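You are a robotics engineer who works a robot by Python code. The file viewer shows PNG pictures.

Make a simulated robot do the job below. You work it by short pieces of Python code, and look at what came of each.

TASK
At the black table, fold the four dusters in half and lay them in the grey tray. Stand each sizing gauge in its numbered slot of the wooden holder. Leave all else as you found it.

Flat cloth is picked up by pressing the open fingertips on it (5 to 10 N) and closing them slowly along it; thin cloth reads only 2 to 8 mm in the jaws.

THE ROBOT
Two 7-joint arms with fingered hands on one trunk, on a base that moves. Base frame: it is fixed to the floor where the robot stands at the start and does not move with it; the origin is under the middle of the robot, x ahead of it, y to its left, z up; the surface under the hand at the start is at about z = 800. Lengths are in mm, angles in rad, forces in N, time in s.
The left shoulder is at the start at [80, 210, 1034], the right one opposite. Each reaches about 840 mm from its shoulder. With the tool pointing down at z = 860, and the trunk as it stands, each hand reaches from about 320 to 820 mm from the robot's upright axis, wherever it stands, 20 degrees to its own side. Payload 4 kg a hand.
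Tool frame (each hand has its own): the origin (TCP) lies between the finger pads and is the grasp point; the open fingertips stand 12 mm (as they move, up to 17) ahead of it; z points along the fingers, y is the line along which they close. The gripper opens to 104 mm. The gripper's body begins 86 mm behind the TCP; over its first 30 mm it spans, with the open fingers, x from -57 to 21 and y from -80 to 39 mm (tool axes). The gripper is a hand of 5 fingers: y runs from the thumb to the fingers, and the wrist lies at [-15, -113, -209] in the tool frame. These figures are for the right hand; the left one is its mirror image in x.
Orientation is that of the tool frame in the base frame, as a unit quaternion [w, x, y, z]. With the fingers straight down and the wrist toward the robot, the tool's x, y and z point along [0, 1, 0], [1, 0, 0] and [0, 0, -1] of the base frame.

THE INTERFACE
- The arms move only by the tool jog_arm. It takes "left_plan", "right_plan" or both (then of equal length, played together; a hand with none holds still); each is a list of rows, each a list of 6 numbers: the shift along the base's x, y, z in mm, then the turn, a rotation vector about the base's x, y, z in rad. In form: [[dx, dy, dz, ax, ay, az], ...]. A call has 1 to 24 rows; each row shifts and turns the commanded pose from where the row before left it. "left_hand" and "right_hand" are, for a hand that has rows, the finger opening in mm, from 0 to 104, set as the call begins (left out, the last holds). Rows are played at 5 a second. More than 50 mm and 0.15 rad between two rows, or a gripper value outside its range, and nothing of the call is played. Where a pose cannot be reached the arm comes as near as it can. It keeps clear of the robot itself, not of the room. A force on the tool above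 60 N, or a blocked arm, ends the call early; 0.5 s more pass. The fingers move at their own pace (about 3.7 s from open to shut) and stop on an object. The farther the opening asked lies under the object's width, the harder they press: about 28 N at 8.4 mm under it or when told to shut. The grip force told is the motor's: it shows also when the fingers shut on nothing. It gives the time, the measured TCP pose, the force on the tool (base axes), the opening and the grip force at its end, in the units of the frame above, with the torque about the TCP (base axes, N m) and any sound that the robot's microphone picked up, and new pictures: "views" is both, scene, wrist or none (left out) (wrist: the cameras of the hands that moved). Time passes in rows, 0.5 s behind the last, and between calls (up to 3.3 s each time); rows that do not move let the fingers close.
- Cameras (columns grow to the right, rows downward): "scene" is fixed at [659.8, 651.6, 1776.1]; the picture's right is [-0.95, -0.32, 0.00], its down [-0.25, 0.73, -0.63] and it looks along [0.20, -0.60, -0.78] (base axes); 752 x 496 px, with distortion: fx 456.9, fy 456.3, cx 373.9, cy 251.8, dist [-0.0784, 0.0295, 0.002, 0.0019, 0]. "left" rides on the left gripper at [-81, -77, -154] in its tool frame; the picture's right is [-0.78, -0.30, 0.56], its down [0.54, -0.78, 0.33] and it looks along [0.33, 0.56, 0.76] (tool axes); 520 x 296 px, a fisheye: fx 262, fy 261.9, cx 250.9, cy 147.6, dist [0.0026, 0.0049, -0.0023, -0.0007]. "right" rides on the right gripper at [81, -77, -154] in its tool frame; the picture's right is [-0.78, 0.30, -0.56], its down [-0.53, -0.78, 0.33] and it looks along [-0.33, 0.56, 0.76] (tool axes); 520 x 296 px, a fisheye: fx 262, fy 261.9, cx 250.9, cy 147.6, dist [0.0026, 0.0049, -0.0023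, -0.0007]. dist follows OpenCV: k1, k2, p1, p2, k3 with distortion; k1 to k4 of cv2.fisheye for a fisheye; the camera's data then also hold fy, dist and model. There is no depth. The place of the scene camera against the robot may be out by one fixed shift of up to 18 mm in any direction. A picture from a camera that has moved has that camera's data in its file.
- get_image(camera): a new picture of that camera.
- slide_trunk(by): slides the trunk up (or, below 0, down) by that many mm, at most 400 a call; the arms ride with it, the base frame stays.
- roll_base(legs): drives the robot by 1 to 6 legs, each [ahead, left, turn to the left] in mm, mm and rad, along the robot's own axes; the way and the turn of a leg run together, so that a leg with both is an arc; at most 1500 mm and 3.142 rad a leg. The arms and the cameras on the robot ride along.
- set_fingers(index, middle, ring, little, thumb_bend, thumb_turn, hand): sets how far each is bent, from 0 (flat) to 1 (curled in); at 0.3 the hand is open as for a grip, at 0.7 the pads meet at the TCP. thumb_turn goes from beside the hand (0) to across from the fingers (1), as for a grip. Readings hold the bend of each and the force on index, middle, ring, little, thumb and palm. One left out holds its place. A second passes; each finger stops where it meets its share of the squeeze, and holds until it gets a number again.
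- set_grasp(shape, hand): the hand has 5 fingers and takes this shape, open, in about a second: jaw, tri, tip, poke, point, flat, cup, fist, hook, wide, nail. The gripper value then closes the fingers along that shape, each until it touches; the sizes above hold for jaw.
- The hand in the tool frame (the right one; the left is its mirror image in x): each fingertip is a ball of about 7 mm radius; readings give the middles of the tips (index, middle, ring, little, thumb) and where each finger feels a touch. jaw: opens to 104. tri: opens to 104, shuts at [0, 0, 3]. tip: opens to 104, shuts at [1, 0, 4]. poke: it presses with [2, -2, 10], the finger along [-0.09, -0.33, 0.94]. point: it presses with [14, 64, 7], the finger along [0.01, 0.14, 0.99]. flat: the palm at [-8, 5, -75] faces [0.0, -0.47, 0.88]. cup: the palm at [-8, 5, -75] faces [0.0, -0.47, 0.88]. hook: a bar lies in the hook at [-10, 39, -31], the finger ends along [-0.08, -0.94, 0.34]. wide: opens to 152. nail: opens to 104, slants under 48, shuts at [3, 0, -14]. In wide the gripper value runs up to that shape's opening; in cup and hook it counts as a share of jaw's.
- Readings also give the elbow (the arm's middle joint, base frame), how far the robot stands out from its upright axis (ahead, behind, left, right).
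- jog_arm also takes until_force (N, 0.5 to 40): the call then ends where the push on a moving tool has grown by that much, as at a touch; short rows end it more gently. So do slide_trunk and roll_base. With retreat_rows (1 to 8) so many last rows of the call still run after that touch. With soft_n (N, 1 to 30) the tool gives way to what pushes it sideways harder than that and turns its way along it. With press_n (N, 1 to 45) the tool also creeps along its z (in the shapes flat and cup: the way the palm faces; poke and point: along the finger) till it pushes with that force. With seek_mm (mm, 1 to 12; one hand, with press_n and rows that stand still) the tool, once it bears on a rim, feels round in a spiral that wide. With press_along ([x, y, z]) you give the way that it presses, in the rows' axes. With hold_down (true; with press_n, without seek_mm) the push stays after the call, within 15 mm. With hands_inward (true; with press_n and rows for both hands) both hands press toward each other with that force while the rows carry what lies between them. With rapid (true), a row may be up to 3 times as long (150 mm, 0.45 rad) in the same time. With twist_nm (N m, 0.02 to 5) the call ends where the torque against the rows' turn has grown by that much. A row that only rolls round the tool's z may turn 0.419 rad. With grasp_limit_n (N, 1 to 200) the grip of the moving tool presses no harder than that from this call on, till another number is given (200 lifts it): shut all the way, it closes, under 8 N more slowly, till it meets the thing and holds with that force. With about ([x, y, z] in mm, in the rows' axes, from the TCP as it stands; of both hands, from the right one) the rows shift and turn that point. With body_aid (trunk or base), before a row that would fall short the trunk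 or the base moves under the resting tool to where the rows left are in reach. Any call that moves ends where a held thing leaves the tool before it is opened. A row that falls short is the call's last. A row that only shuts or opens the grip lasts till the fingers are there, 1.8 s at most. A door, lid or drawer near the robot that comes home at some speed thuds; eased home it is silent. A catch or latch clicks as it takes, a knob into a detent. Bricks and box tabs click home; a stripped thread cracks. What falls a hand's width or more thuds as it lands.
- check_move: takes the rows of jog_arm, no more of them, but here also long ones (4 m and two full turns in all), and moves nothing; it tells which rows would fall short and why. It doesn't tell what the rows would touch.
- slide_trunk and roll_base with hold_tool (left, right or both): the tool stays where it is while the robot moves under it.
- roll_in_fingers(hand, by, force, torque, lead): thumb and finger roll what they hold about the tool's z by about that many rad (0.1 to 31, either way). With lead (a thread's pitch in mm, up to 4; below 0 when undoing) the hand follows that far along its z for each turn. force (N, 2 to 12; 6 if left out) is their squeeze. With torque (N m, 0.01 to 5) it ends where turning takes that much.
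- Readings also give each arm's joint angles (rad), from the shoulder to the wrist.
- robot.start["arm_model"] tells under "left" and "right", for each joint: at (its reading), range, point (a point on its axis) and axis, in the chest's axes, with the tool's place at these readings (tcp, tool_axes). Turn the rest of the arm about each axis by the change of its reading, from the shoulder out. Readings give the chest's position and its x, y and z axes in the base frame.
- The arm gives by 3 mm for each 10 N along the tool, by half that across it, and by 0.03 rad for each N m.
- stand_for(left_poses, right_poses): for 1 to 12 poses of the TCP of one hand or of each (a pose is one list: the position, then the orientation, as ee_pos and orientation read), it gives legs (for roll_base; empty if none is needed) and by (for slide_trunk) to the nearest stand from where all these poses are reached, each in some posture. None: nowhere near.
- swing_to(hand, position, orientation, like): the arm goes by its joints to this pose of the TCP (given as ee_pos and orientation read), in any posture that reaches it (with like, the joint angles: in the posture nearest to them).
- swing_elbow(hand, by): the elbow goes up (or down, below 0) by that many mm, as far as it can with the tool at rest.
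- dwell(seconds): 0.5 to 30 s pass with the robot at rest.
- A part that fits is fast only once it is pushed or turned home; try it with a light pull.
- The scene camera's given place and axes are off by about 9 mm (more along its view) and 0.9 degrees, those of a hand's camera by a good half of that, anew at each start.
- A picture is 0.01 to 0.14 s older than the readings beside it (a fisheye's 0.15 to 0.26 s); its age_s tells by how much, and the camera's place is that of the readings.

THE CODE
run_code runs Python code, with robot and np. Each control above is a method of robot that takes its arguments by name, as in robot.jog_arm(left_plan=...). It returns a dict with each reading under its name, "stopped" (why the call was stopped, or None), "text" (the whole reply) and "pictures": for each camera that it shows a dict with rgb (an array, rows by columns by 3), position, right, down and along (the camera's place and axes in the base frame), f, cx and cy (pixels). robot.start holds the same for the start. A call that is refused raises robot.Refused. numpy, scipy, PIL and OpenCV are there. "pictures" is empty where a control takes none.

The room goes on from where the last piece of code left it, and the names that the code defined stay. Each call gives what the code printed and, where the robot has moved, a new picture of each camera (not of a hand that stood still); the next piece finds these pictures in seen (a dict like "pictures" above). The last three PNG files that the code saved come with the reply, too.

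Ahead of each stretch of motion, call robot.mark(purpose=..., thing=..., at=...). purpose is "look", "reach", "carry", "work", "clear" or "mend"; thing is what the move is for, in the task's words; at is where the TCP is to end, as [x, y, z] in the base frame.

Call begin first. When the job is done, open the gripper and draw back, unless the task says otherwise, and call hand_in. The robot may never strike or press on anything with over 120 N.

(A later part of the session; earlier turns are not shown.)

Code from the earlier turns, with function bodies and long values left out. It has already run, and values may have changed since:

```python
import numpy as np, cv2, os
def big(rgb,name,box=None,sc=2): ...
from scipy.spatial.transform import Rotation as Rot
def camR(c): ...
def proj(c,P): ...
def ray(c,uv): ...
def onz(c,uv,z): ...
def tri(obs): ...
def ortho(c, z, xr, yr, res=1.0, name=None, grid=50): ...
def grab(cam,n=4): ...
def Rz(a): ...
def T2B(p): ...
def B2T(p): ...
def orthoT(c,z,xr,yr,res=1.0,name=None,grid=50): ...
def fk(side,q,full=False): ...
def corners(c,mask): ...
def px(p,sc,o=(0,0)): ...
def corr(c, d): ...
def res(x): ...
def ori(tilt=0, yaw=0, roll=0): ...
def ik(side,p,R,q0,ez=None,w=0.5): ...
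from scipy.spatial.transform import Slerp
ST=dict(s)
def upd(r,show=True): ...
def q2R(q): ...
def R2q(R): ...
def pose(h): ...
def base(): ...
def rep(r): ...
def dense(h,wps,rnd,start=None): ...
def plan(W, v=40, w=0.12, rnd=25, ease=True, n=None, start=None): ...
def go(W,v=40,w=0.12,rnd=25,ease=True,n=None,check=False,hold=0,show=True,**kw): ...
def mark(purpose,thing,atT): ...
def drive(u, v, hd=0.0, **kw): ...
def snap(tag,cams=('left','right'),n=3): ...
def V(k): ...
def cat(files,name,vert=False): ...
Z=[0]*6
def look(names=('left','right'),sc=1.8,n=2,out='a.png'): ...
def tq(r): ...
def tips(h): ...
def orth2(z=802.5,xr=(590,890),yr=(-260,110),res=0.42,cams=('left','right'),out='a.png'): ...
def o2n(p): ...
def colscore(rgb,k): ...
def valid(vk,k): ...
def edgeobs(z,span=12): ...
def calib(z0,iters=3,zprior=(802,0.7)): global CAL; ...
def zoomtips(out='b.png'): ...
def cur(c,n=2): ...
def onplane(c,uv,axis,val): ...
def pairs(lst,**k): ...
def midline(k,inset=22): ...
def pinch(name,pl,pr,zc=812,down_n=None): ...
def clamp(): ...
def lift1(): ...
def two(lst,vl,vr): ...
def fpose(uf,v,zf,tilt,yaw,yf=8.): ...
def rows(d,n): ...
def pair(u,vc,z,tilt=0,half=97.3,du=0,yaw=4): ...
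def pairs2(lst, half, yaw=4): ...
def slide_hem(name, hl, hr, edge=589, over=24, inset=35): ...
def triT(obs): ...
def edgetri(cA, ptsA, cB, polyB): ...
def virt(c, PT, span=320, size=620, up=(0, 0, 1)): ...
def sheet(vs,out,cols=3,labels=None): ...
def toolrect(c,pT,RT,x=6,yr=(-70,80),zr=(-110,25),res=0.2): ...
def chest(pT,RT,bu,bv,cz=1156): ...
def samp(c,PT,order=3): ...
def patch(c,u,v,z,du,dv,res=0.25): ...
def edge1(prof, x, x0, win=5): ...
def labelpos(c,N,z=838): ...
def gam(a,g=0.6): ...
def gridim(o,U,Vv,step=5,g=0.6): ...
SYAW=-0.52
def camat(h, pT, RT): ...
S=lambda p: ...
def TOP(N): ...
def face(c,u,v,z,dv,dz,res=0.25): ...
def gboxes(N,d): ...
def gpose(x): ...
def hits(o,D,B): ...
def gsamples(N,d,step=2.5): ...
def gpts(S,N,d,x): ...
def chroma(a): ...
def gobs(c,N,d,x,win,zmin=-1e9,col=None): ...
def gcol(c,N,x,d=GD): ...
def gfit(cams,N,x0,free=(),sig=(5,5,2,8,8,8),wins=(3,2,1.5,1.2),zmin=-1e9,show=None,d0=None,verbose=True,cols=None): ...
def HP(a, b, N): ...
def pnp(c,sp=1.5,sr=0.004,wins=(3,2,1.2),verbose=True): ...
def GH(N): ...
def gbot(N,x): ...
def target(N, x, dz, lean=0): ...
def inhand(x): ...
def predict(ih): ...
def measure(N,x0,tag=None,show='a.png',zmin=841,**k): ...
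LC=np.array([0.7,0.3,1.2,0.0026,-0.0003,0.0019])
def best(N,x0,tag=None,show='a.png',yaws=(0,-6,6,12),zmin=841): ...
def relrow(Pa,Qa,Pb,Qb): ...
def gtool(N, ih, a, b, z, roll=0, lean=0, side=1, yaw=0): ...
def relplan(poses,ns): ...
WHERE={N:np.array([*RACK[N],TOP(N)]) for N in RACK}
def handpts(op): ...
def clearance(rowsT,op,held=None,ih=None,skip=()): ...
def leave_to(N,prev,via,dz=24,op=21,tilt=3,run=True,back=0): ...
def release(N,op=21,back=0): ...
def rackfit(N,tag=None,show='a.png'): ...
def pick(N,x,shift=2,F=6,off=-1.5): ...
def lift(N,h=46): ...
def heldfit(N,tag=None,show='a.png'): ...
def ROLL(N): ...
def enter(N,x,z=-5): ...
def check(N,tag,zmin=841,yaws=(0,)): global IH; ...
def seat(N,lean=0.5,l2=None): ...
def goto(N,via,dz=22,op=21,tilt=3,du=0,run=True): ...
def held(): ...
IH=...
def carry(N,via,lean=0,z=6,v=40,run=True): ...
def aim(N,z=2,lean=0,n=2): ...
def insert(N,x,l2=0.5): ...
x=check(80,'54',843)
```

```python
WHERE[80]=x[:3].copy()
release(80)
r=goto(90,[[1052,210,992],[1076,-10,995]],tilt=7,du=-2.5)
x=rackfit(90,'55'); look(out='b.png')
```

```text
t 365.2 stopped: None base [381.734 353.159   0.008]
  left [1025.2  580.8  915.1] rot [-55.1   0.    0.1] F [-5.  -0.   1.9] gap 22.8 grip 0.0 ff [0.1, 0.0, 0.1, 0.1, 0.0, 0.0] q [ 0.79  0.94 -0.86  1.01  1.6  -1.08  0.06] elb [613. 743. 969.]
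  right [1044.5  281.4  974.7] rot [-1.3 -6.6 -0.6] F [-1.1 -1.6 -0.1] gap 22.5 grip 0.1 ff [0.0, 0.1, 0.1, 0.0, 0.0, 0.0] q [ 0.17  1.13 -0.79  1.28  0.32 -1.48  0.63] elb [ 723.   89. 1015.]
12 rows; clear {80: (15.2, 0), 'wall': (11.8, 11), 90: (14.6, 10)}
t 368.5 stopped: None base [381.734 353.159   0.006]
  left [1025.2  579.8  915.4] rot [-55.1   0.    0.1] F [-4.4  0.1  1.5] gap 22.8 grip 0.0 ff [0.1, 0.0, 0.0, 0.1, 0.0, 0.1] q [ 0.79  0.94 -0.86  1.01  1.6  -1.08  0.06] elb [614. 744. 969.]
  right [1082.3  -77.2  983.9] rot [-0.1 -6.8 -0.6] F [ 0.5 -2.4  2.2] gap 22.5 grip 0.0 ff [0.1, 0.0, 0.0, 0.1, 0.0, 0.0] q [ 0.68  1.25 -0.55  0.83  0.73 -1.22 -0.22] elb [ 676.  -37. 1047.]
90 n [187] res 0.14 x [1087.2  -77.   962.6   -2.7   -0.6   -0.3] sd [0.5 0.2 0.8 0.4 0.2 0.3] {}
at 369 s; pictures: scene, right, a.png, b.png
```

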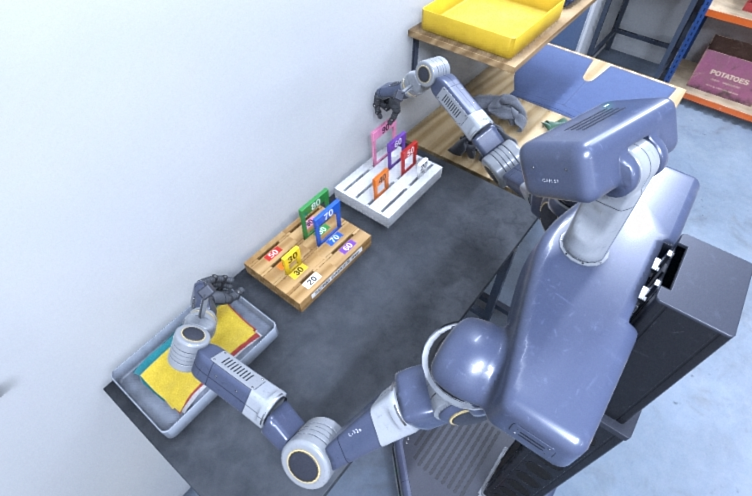

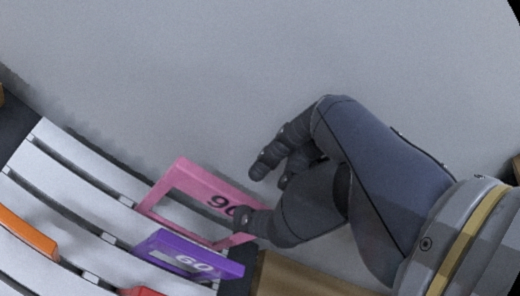

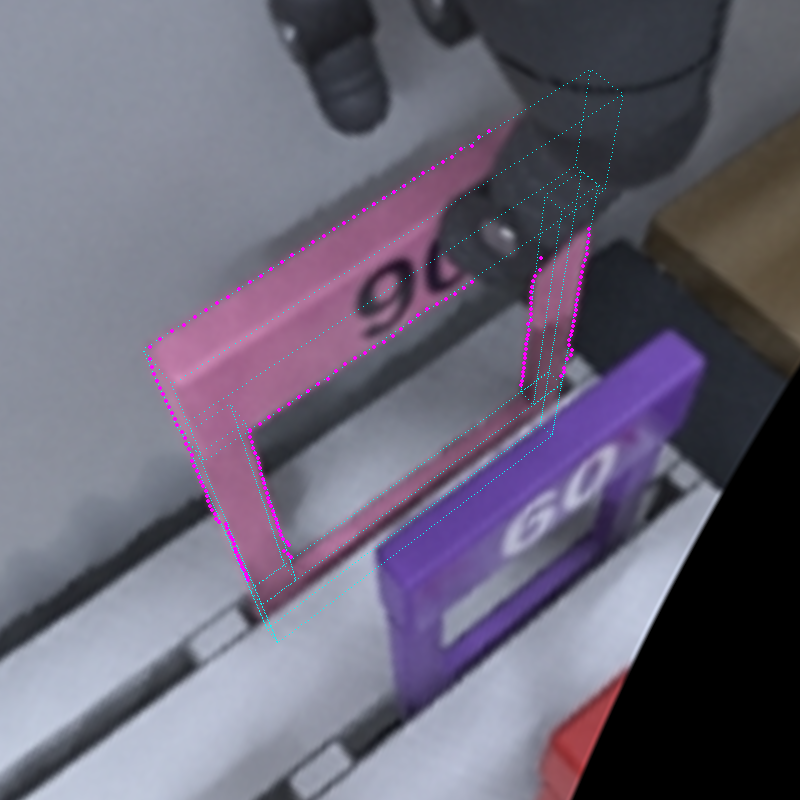

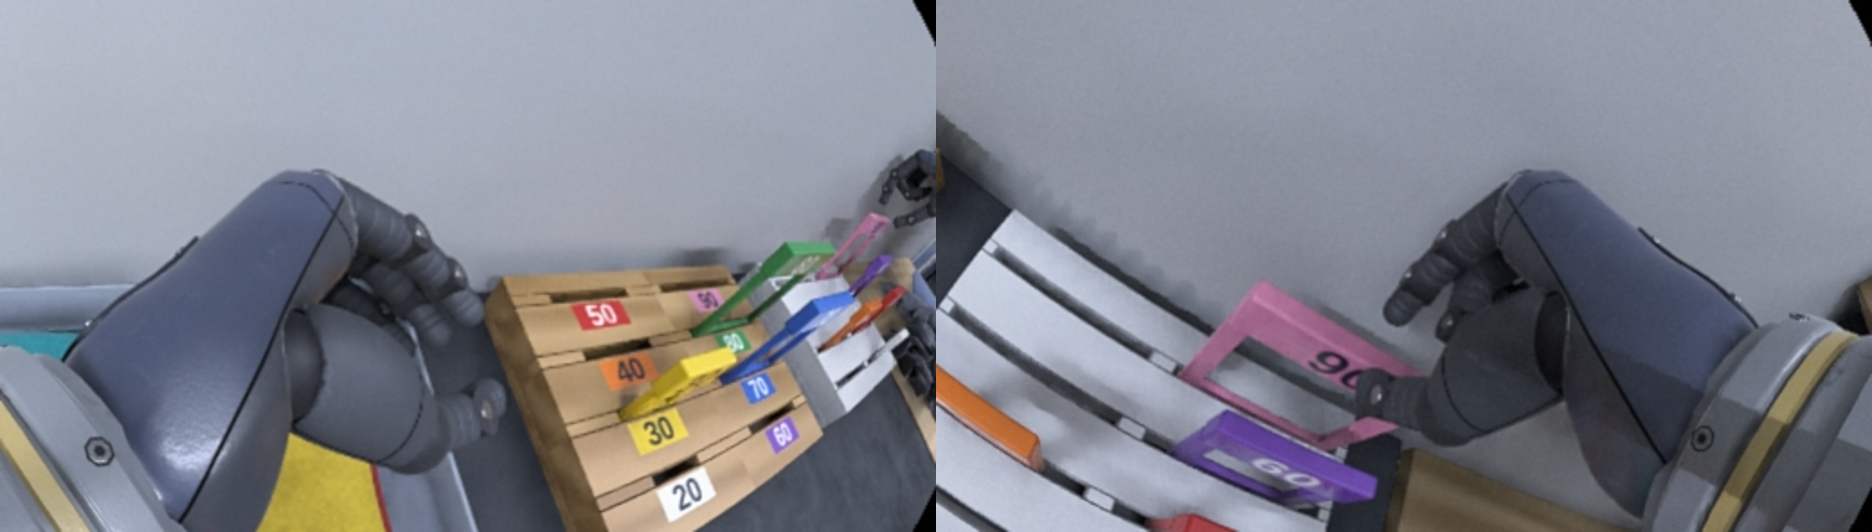

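```python
r=pick(90,x,shift=5,off=-3)
if r and held():
    lift(90); x=heldfit(90,'56'); IH=inhand(x); print(np.round(IH[0],1))
    carry(90,[[1080,0,1010],[1084,190,1008]],lean=2,run=False)
```

```text
clear {'wall': (10.9, 0), 60: (21.7, 5)}
t 371.7 stopped: None base [381.734 353.159   0.008]
  left [1025.3  579.8  915.2] rot [-55.1   0.    0.1] F [-4.5 -0.   1.5] gap 22.8 grip 0.1 ff [0.0, 0.1, 0.0, 0.1, 0.0, 0.0] q [ 0.79  0.94 -0.86  1.01  1.6  -1.08  0.06] elb [614. 744. 969.]
  right [1079.9  -76.9  954.6] rot [-0.1 -6.8 -0.6] F [ 1.3 -0.2 -0.4] gap 9.0 grip 5.7 ff [5.1, 0.1, 0.0, 0.0, 5.1, 0.0] q [ 0.69  1.19 -0.55  0.86  0.72 -1.18 -0.23] elb [ 669.  -34. 1029.]
[1.2, 12.3, 4.1] [-0.5, -11.2, 3.1]
t 373.3 stopped: None base [381.734 353.159   0.008]
  left [1025.3  579.7  915.3] rot [-55.1   0.    0.1] F [-4.4 -0.1  1.6] gap 22.8 grip 0.0 ff [0.0, 0.1, 0.0, 0.0, 0.1, 0.1] q [ 0.79  0.94 -0.86  1.01  1.6  -1.08  0.06] elb [613. 743. 969.]
  right [1079.9  -76.2 1001.3] rot [-0.  -6.8 -0.6] F [ 0.1  0.4 -1.3] gap 5.1 grip 5.1 ff [5.9, 0.1, 0.0, 0.0, 5.7, 0.0] q [ 0.68  1.28 -0.53  0.85  0.72 -1.26 -0.21] elb [ 680.  -38. 1054.]
[1.2, 12.3, 4.1] [0.1, -10.7, 2.0]
90 n [271] res 0.18 x [1082.2  -78.2 1009.5   -1.3    0.2    0.7] sd [0.4 0.2 0.5 0.1 0.2 0.1] {}
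[-2.   3.3 -7.8]
14 rows to [1087.  291.  995.] ; clear {'wall': (14.9, 11), 'rack': (10.7, 0), 'holder': (2.0, 13)}
at 373 s; pictures: scene, right, a.png
```

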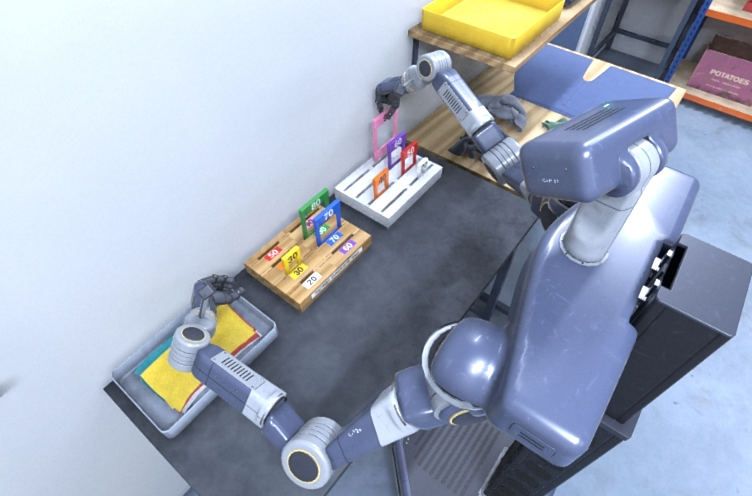

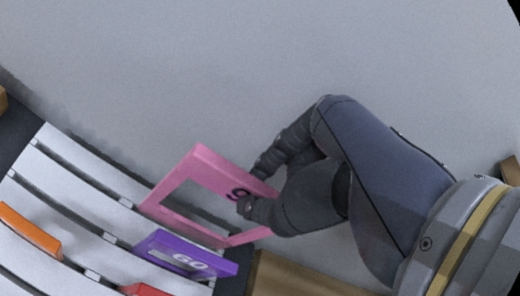

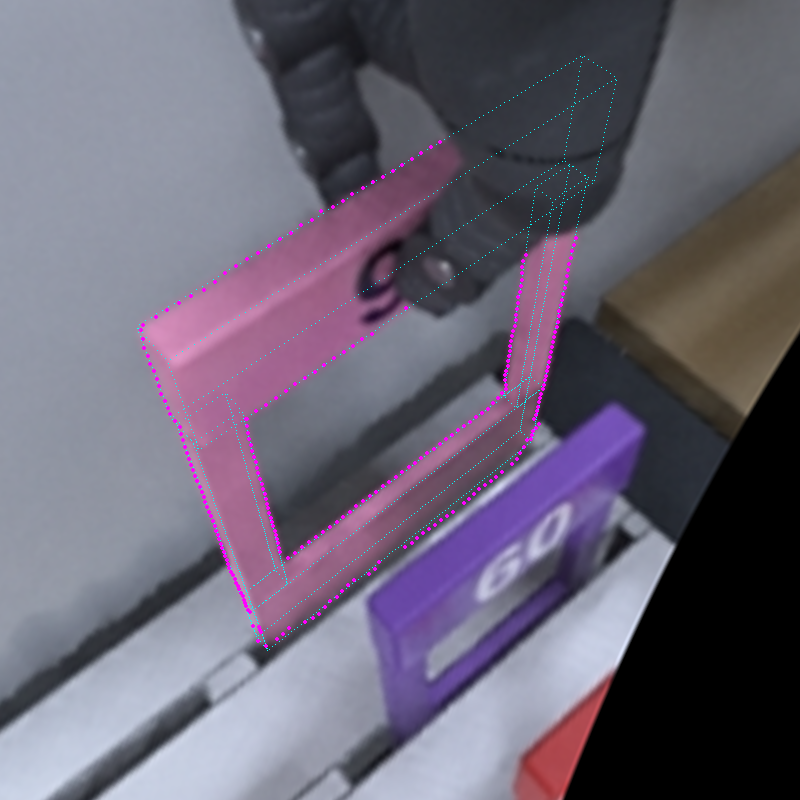

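```python
IH=inhand(x+[0,0,-.6,0,-1.5,1.3])
if carry(90,[[1080,0,1010],[1085,190,1008]],lean=1): x=check(90,'57',yaws=(0,-3,3))
```

```text
14 rows to [1089.  291.  995.] ; clear {'wall': (11.9, 11), 'rack': (8.9, 0), 'holder': (2.0, 13)}
t 376.8 stopped: None base [381.734 353.159   0.008]
  left [1025.3  580.8  915.1] rot [-55.1   0.    0.1] F [-4.4 -0.5  1.6] gap 22.8 grip 0.1 ff [0.1, 0.0, 0.1, 0.0, 0.0, 0.1] q [ 0.79  0.94 -0.86  1.01  1.6  -1.08  0.06] elb [613. 743. 969.]
  right [1088.6  290.2  994.8] rot [-5.7 -9.2  0.3] F [ 1.6 -0.6  0.6] gap 5.7 grip 5.8 ff [5.6, 0.0, 0.0, 0.0, 5.6, 0.0] q [ 0.07  1.25 -0.8   1.05  0.3  -1.39  0.58] elb [ 743.  112. 1049.]
from the readings [1090.6  289.  1002.6    1.1   -0.8   -3.7] [[-0.1, 55.9, 5.6], [-0.3, -0.8, 9.3], [-0.6, -57.4, 13.0]]
[(564, np.float64(-0.8)), (564, np.float64(-0.8)), (564, np.float64(-0.8))]
90 n [285, 311] res 0.14 x [1091.1  289.4 1002.8    1.1   -0.8   -4.1] sd [0.2 0.1 0.2 0.1 0.1 0.1] {}
foot (left, mid, right) from the slot: [[0.2, 55.3, 5.5], [-0.1, -1.3, 9.5], [-0.4, -58.0, 13.6]]
at 377 s; pictures: scene, right, a.png
```

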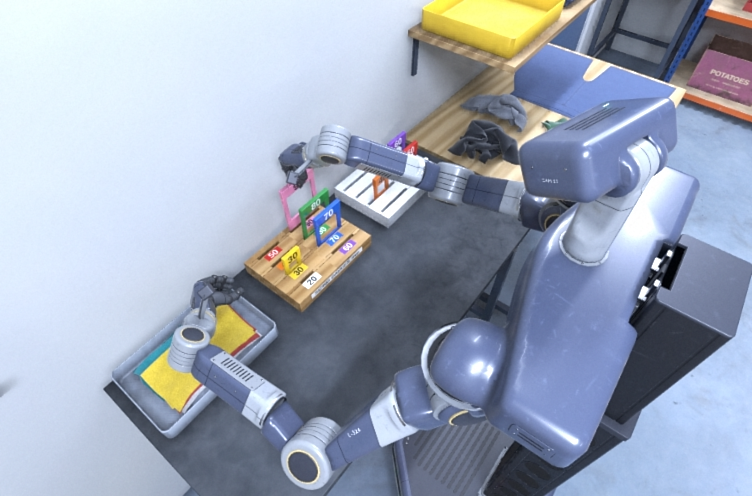

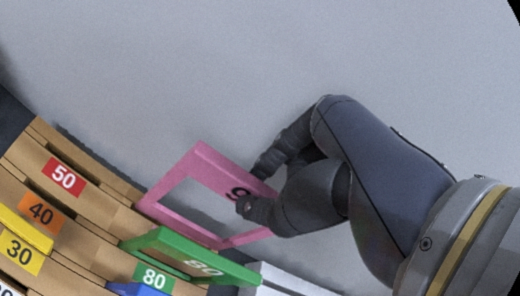

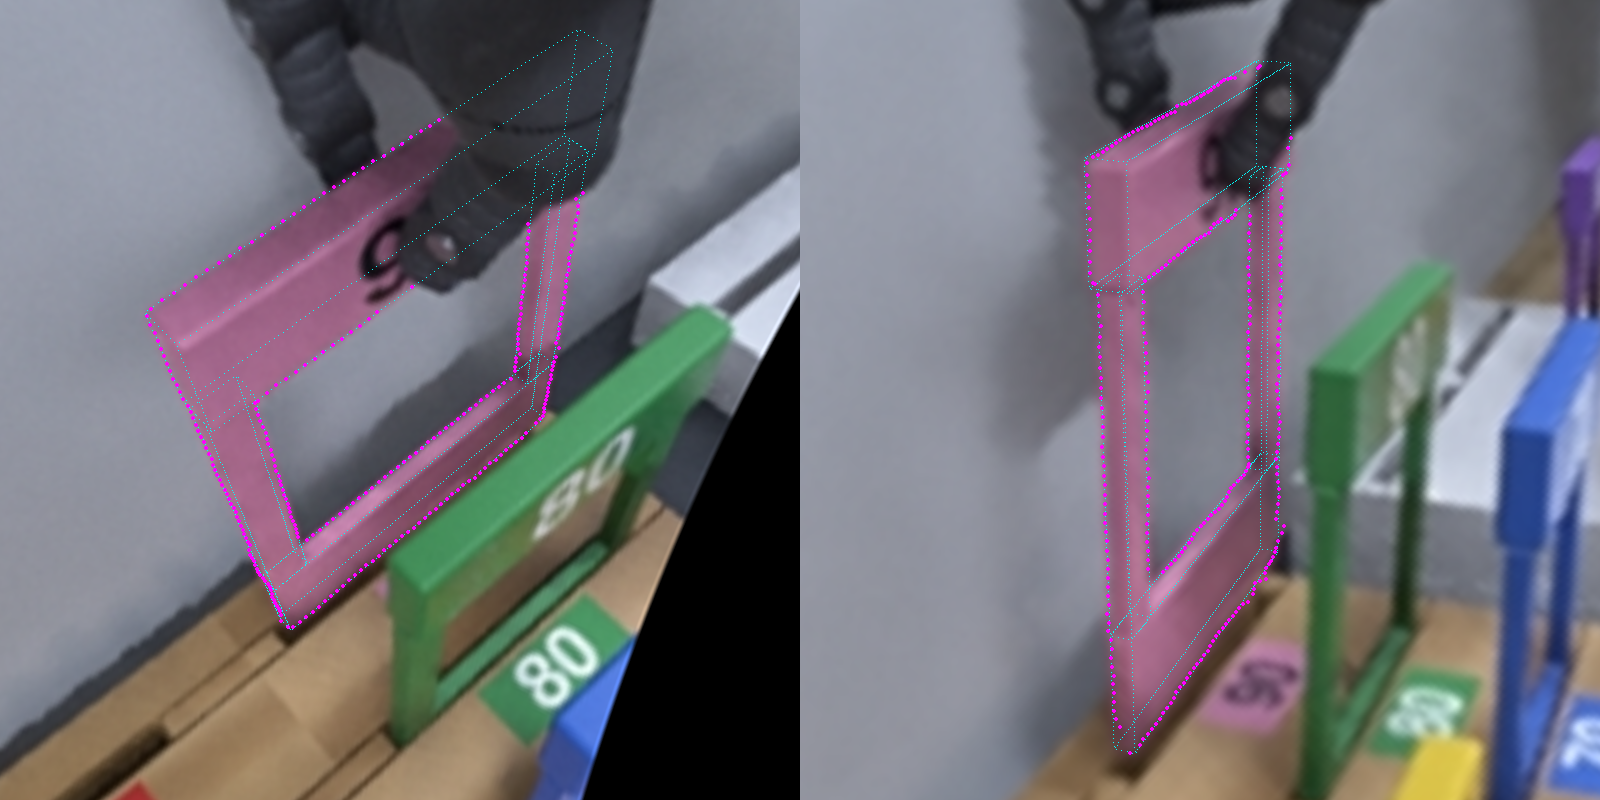

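```python
cr,_=pnp(V('R57'),verbose=False); cl,_=pnp(corr(V('L57'),LC),sp=.7,sr=.003,verbose=False)
for N in(80,70,30):
    y,_=gfit([cr,cl],N,[*WHERE[N],0,SYAW,0],zmin=843,wins=(5,3,2,1.2)); WHERE[N]=y[:3].copy()
insert(90,x,l2=0.8); x=check(90,'58',843)
```

```text
80 n [172, 191] res 0.14 x [1044.1  279.2  952.3    1.2   -0.3    0.4] sd [0.2 0.3 0.4 0.2 0.1 0.3] {}
70 n [46, 138] res 0.18 x [1000.3  281.3  943.     0.1   -0.5   -0.7] sd [0.3 0.8 0.7 0.2 0.2 0.7] {}
30 n [43, 72] res 0.17 x [1001.5  420.4  902.4   -0.4   -0.5   -0.3] sd [0.1 0.6 0.5 0.3 0.3 0.9] {}
clear {'wall': (12.0, 14), 80: (8.7, 14)}
t 380.2 stopped: None base [381.734 353.159   0.008]
  left [1024.8  580.9  915.2] rot [-55.2  -0.1  -0. ] F [-4.5 -0.7  1.7] gap 22.8 grip 0.1 ff [0.0, 0.0, 0.0, 0.0, 0.0, 0.1] q [ 0.79  0.94 -0.86  1.01  1.6  -1.08  0.05] elb [613. 743. 970.]
  right [1089.   281.7  953.7] rot [-1.9 -9.6  0.5] F [0.  0.2 5.3] gap 8.7 grip 6.0 ff [7.4, 0.0, 0.0, 0.0, 7.6, 0.0] q [ 0.13  1.14 -0.79  1.09  0.29 -1.29  0.58] elb [ 727.  100. 1019.]
from the readings [1091.6  280.3  961.6    1.4   -0.3   -0.3] [[1.2, 56.5, -32.4], [1.4, -0.3, -32.1], [1.5, -57.1, -31.8]]
[(361, np.float64(-0.0))]
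90 n [163, 227] res 0.12 x [1091.3  279.4  963.     0.9   -0.     0.2] sd [0.2 0.1 0.2 0.1 0.1 0.1] {}
foot (left, mid, right) from the slot: [[-0.7, 57.1, -30.5], [-0.2, 0.3, -30.7], [0.3, -56.5, -30.9]]
at 381 s; pictures: scene, right, a.png
```

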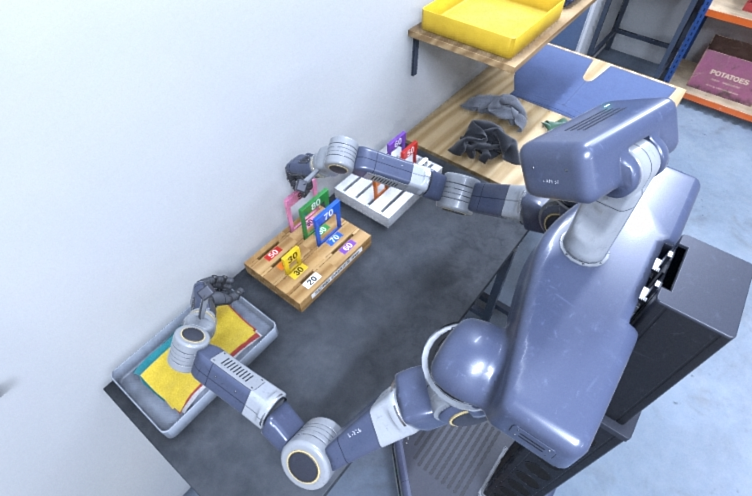

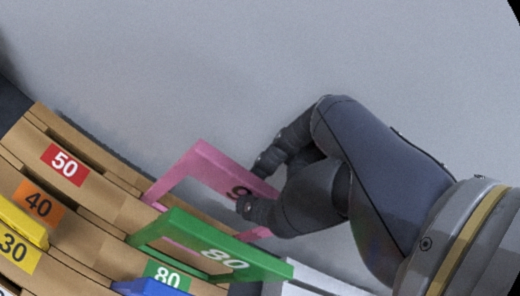

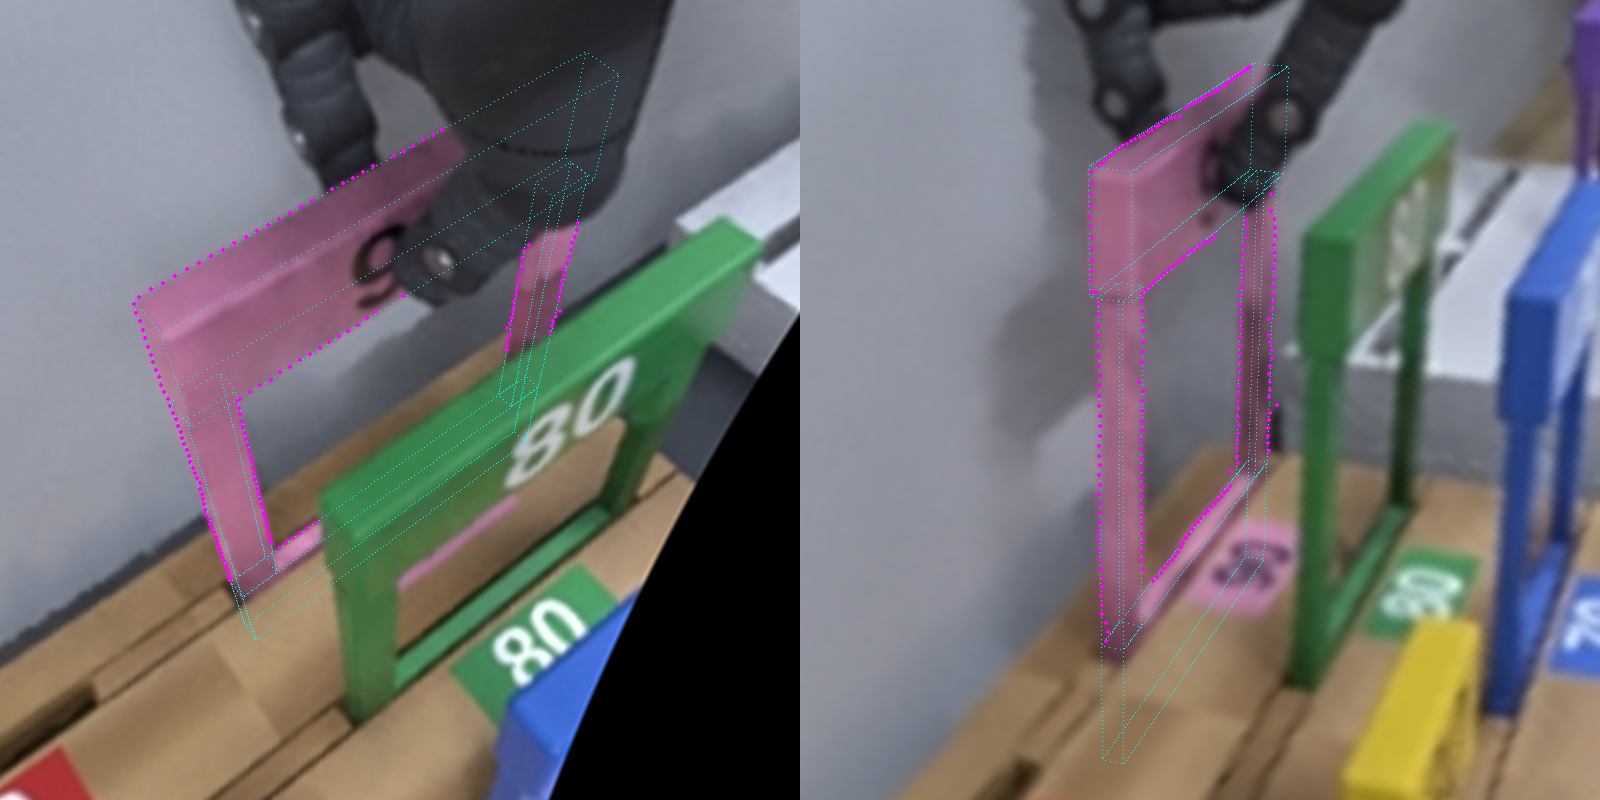

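```python
WHERE[90]=x[:3].copy()
release(90)
r=goto(40,[[1060,200,990],[1000,90,955]],tilt=4,du=-1)
x=rackfit(40,'59'); look(out='b.png')
```

```text
t 383.9 stopped: None base [381.734 353.159   0.008]
  left [1025.2  580.8  915.2] rot [-55.1   0.    0.1] F [-4.5 -0.4  1.6] gap 22.8 grip 0.0 ff [0.1, 0.0, 0.0, 0.0, 0.0, 0.0] q [ 0.79  0.94 -0.86  1.01  1.6  -1.08  0.06] elb [613. 743. 969.]
  right [1088.8  281.1  982.5] rot [-1.6 -9.1  0.5] F [-0.4 -2.4  1.4] gap 20.1 grip 0.1 ff [0.0, 0.1, 0.0, 0.0, 0.1, 0.1] q [ 0.12  1.19 -0.76  1.09  0.32 -1.34  0.56] elb [ 735.  101. 1033.]
9 rows; clear {90: (12.3, 0), 'wall': (8.2, 0), 80: (22.7, 1), 40: (14.4, 7)}
t 386.7 stopped: None base [381.734 353.159   0.006]
  left [1025.2  580.1  915.3] rot [-55.1   0.    0.1] F [-3.9 -0.   1.3] gap 22.8 grip 0.2 ff [0.1, 0.0, 0.0, 0.0, 0.0, 0.0] q [ 0.79  0.94 -0.86  1.    1.6  -1.08  0.05] elb [613. 743. 970.]
  right [991.5  63.2 934.1] rot [-0.5 -4.1 -0.9] F [-2.  -1.4  2.8] gap 20.1 grip 0.1 ff [0.1, 0.1, 0.0, 0.0, 0.0, 0.0] q [ 0.7   0.88 -0.69  1.52  0.49 -1.46  0.17] elb [627.  -6. 955.]
40 n [83] res 0.09 x [993.1  62.5 913.2  -2.9  -0.5   0.2] sd [0.9 0.5 1.4 0.7 0.3 0.4] {}
at 387 s; pictures: scene, right, a.png, b.png
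```

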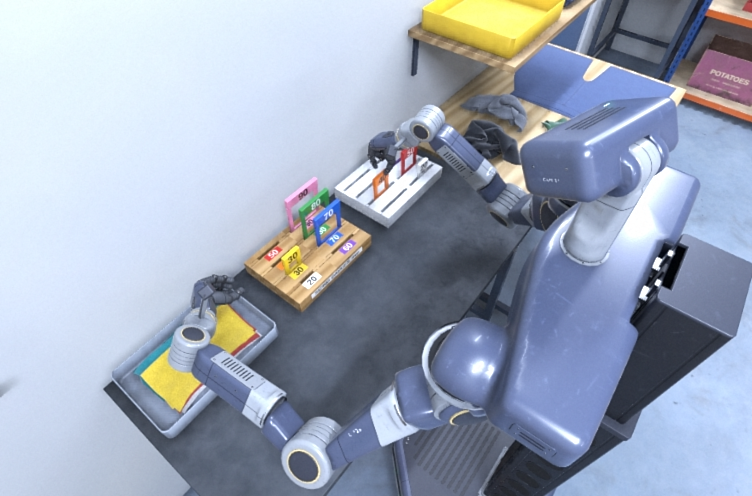

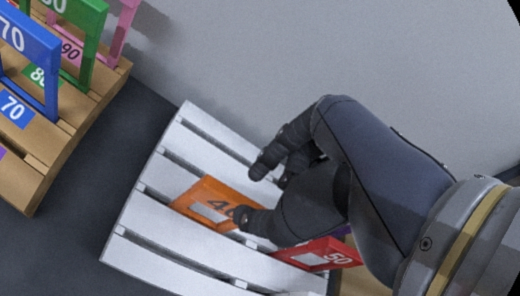

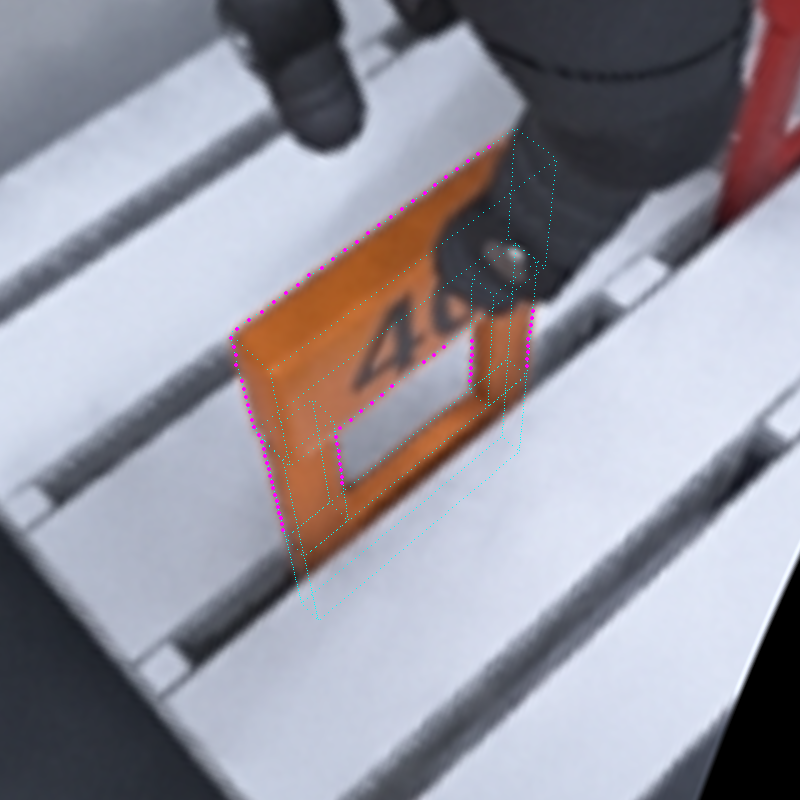

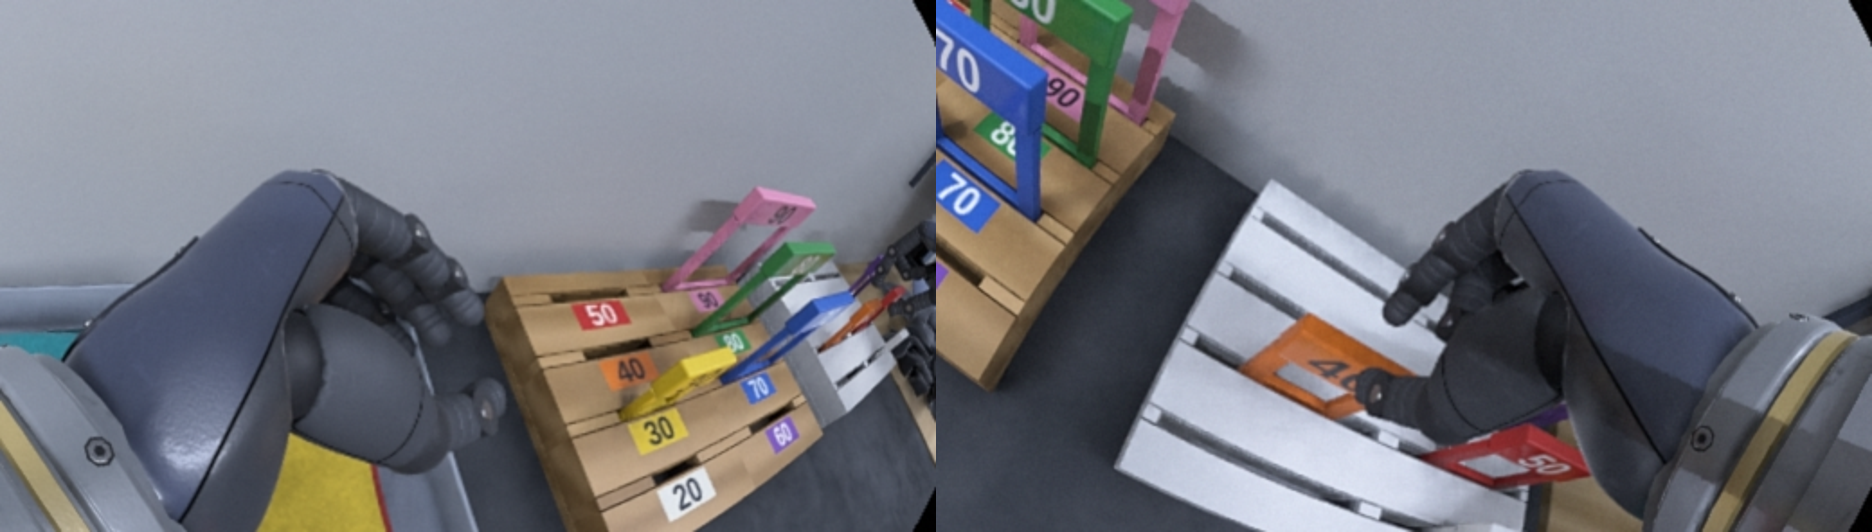

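```python
r=pick(40,x,shift=3,off=-1.5)
if r and held():
    lift(40); x=heldfit(40,'60'); IH=inhand(x+[0,0,-.5,0,-1.2,1.2]); print(np.round(IH[0],1))
    carry(40,[[1005,150,1060],[1030,290,1076],[1047,405,1062],[1048,428,990]],v=44,run=False)
```

```text
clear {}
t 389.8 stopped: None base [381.734 353.159   0.006]
  left [1025.2  580.1  915.3] rot [-55.1   0.    0.1] F [-4.2 -0.1  1.5] gap 22.8 grip 0.0 ff [0.1, 0.0, 0.0, 0.0, 0.1, 0.0] q [ 0.79  0.94 -0.86  1.    1.6  -1.08  0.05] elb [613. 743. 970.]
  right [988.8  62.3 904.3] rot [-0.5 -4.  -0.9] F [-0.4 -1.8  1. ] gap 7.8 grip 5.7 ff [5.9, 0.0, 0.0, 0.0, 5.8, 0.0] q [ 0.71  0.81 -0.71  1.52  0.46 -1.4   0.14] elb [612.   2. 939.]
[0.9, 10.2, 4.1] [0.0, -11.5, 2.9]
t 391.5 stopped: None base [381.734 353.159   0.008]
  left [1025.2  580.1  915.2] rot [-55.1   0.    0.1] F [-4.1 -0.1  1.4] gap 22.8 grip 0.1 ff [0.1, 0.1, 0.0, 0.0, 0.0, 0.1] q [ 0.79  0.94 -0.86  1.    1.6  -1.08  0.05] elb [613. 743. 970.]
  right [988.6  62.5 951. ] rot [-0.5 -4.1 -0.9] F [-0.3 -1.3  1.2] gap 7.5 grip 6.7 ff [5.9, 0.0, 0.0, 0.1, 5.9, 0.0] q [ 0.68  0.91 -0.66  1.54  0.5  -1.51  0.17] elb [634.  -7. 961.]
[0.9, 10.2, 4.1] [0.0, -11.5, 2.9]
40 n [138] res 0.15 x [989.7  61.9 959.6  -0.8  -0.1   0.2] sd [0.6 0.4 0.9 0.2 0.3 0.2] {}
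[-0.7  1.6 -8. ]
16 rows to [1047.  432.  945.] ; clear {'rack': (12.5, 0), 70: (24.9, 5), 80: (15.2, 9), 'holder': (2.0, 15)}
at 391 s; pictures: scene, right, a.png
```

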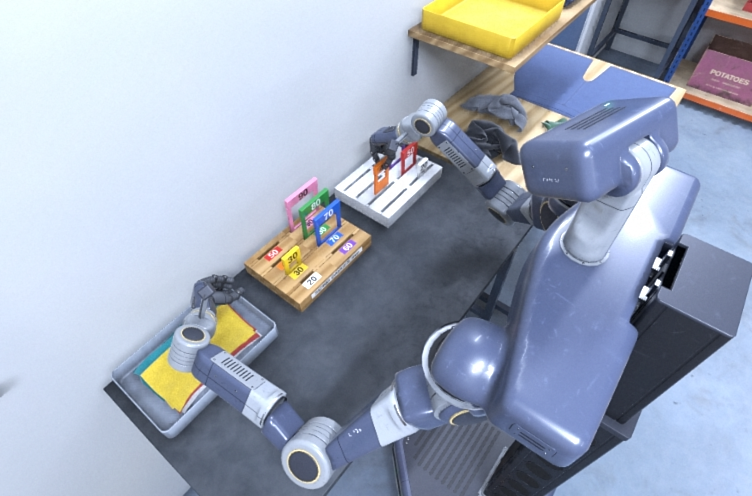

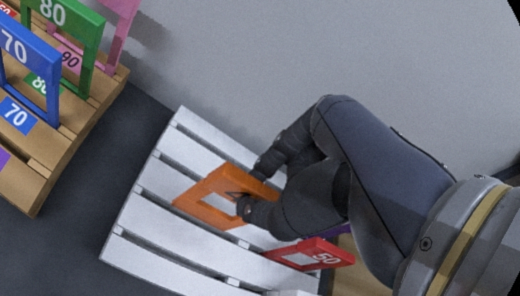

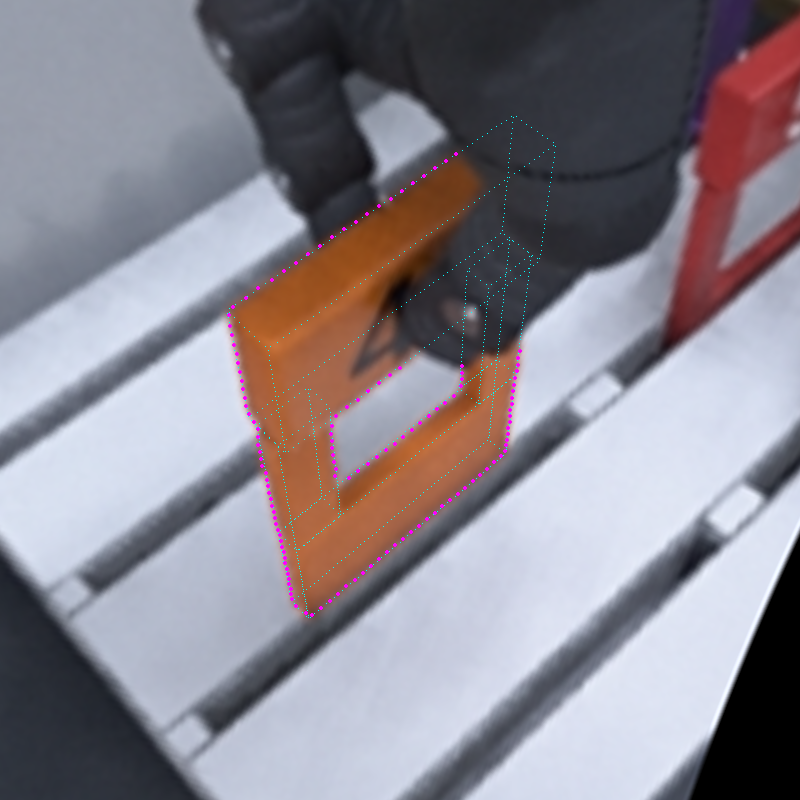

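```python
if carry(40,[[1005,150,1062],[1030,290,1079],[1047,405,1066],[1048,428,990]],v=44): x=check(40,'61',yaws=(0,-3,3))
```

```text
16 rows to [1047.  432.  945.] ; clear {'rack': (12.6, 0), 80: (18.7, 9), 'holder': (2.0, 15)}
t 395.7 stopped: None base [381.734 353.159   0.008]
  left [1025.3  580.8  915.1] rot [-55.1   0.    0.1] F [-4.9 -0.1  2.3] gap 22.8 grip 0.1 ff [0.0, 0.1, 0.0, 0.1, 0.1, 0.0] q [ 0.79  0.94 -0.86  1.01  1.6  -1.08  0.06] elb [613. 743. 969.]
  right [1047.5  430.7  943.9] rot [-8.3 -4.5 -0.1] F [0.4 0.  0.3] gap 7.5 grip 6.0 ff [6.0, 0.0, 0.0, 0.0, 5.8, 0.1] q [-0.28  1.3  -0.88  0.77  0.24 -1.41  0.81] elb [ 741.  212. 1064.]
from the readings [1048.4  431.2  952.    -0.3   -0.8   -6.5] [[-0.2, 31.1, 5.4], [-0.4, -0.5, 9.0], [-0.5, -32.1, 12.6]]
[(243, np.float64(0.9)), (242, np.float64(0.9)), (242, np.float64(0.9))]
40 n [122, 130] res 0.16 x [1048.1  430.6  952.6   -0.7    0.9   -6.3] sd [0.2 0.3 0.3 0.1 0.2 0.2] {}
foot (left, mid, right) from the slot: [[-1.8, 30.8, 6.1], [-1.1, -0.8, 9.6], [-0.3, -32.4, 13.1]]
at 396 s; pictures: scene, right, a.png
```

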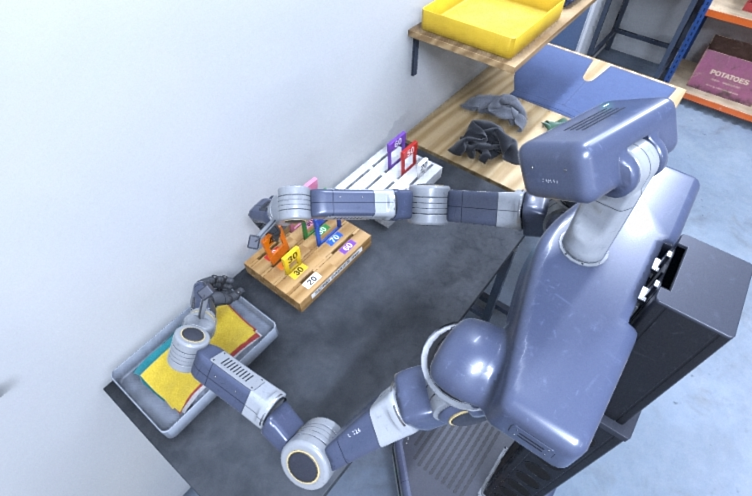

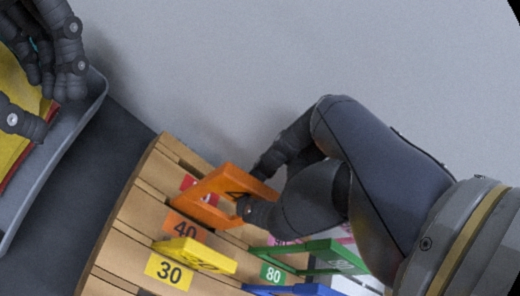

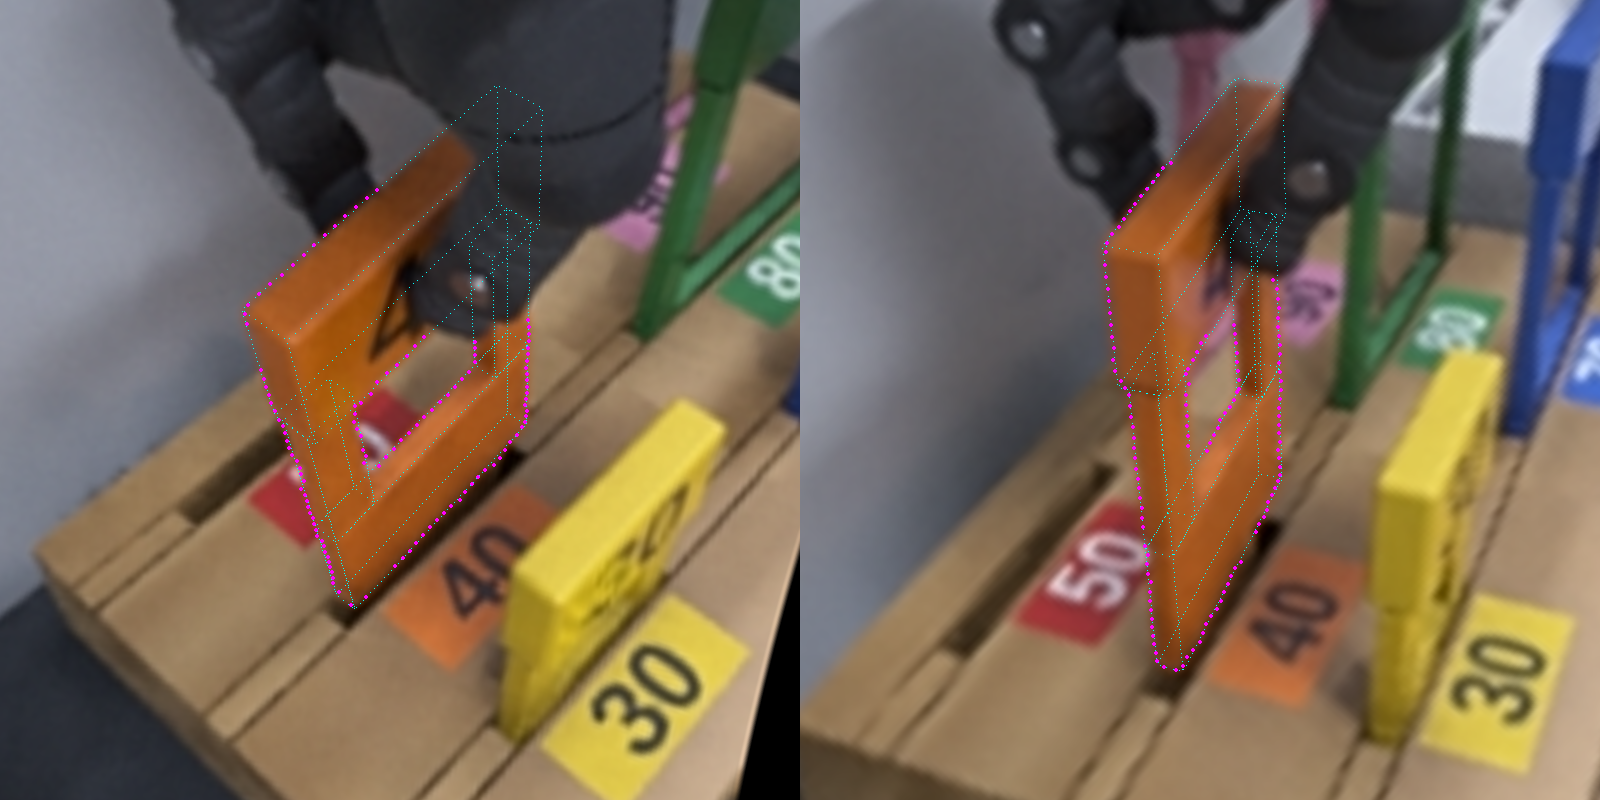

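```python
def good(N,x,tol=0.9):
    f=gbot(N,x); return abs(f[0][0]+.3)<tol and abs(f[2][0]+.3)<1.6 and abs(f[0][1]-N/2-11.8)<2 and .5<f[0][2]<7.5
aim(40); x=check(40,'62')
if good(40,x): insert(40,x); x=check(40,'63',843)
```

```text
t 396.5 None [0.9, 10.2, 4.1] [-1.2, -11.5, 3.0]
from the readings [1047.3  432.9  948.9   -0.    -0.1   -6.9] [[-1.1, 32.1, 2.2], [-0.9, 0.5, 6.0], [-0.6, -31.1, 9.8]]
[(224, np.float64(0.2))]
40 n [118, 128] res 0.2 x [1047.1  432.8  949.9    0.3    0.2   -7. ] sd [0.2 0.3 0.3 0.1 0.2 0.2] {}
foot (left, mid, right) from the slot: [[-0.9, 31.8, 3.1], [-0.5, 0.2, 7.0], [-0.1, -31.3, 10.8]]
clear {30: (9.7, 14)}
t 400.2 stopped: stopped in row 15 (right hand): the force on the tool changed by as much as was asked; the commanded pose now lies on the row's line, as far along as the tool got base [381.734 353.159   0.008]
  left [1025.3  580.9  915.2] rot [-55.3   0.   -0. ] F [-4.5 -0.2  1.5] gap 22.8 grip 0.0 ff [0.1, 0.0, 0.1, 0.1, 0.0, 0.1] q [ 0.79  0.94 -0.86  1.01  1.6  -1.08  0.06] elb [613. 743. 970.]
  right [1046.6  421.3  903.3] rot [-1.9 -5.1 -2.2] F [-0.1 -1.6  1.8] gap 7.5 grip 5.8 ff [5.7, 0.0, 0.0, 0.0, 5.7, 0.0] q [-0.2   1.18 -0.89  0.88  0.23 -1.33  0.91] elb [ 733.  185. 1030.]
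from the readings [1046.8  420.   912.9    0.4   -0.7    0.1] [[-0.5, 31.9, -30.8], [-0.6, 0.1, -30.8], [-0.7, -31.7, -30.8]]
[(145, np.float64(-0.0))]
40 n [68, 83] res 0.18 x [1047.   419.6  912.7    0.6   -0.1    0.2] sd [0.4 0.4 0.6 0.5 0.3 0.5] {}
foot (left, mid, right) from the slot: [[-0.3, 31.8, -30.9], [-0.1, -0.0, -31.0], [0.2, -31.8, -31.1]]
at 401 s; pictures: scene, right, a.png
```

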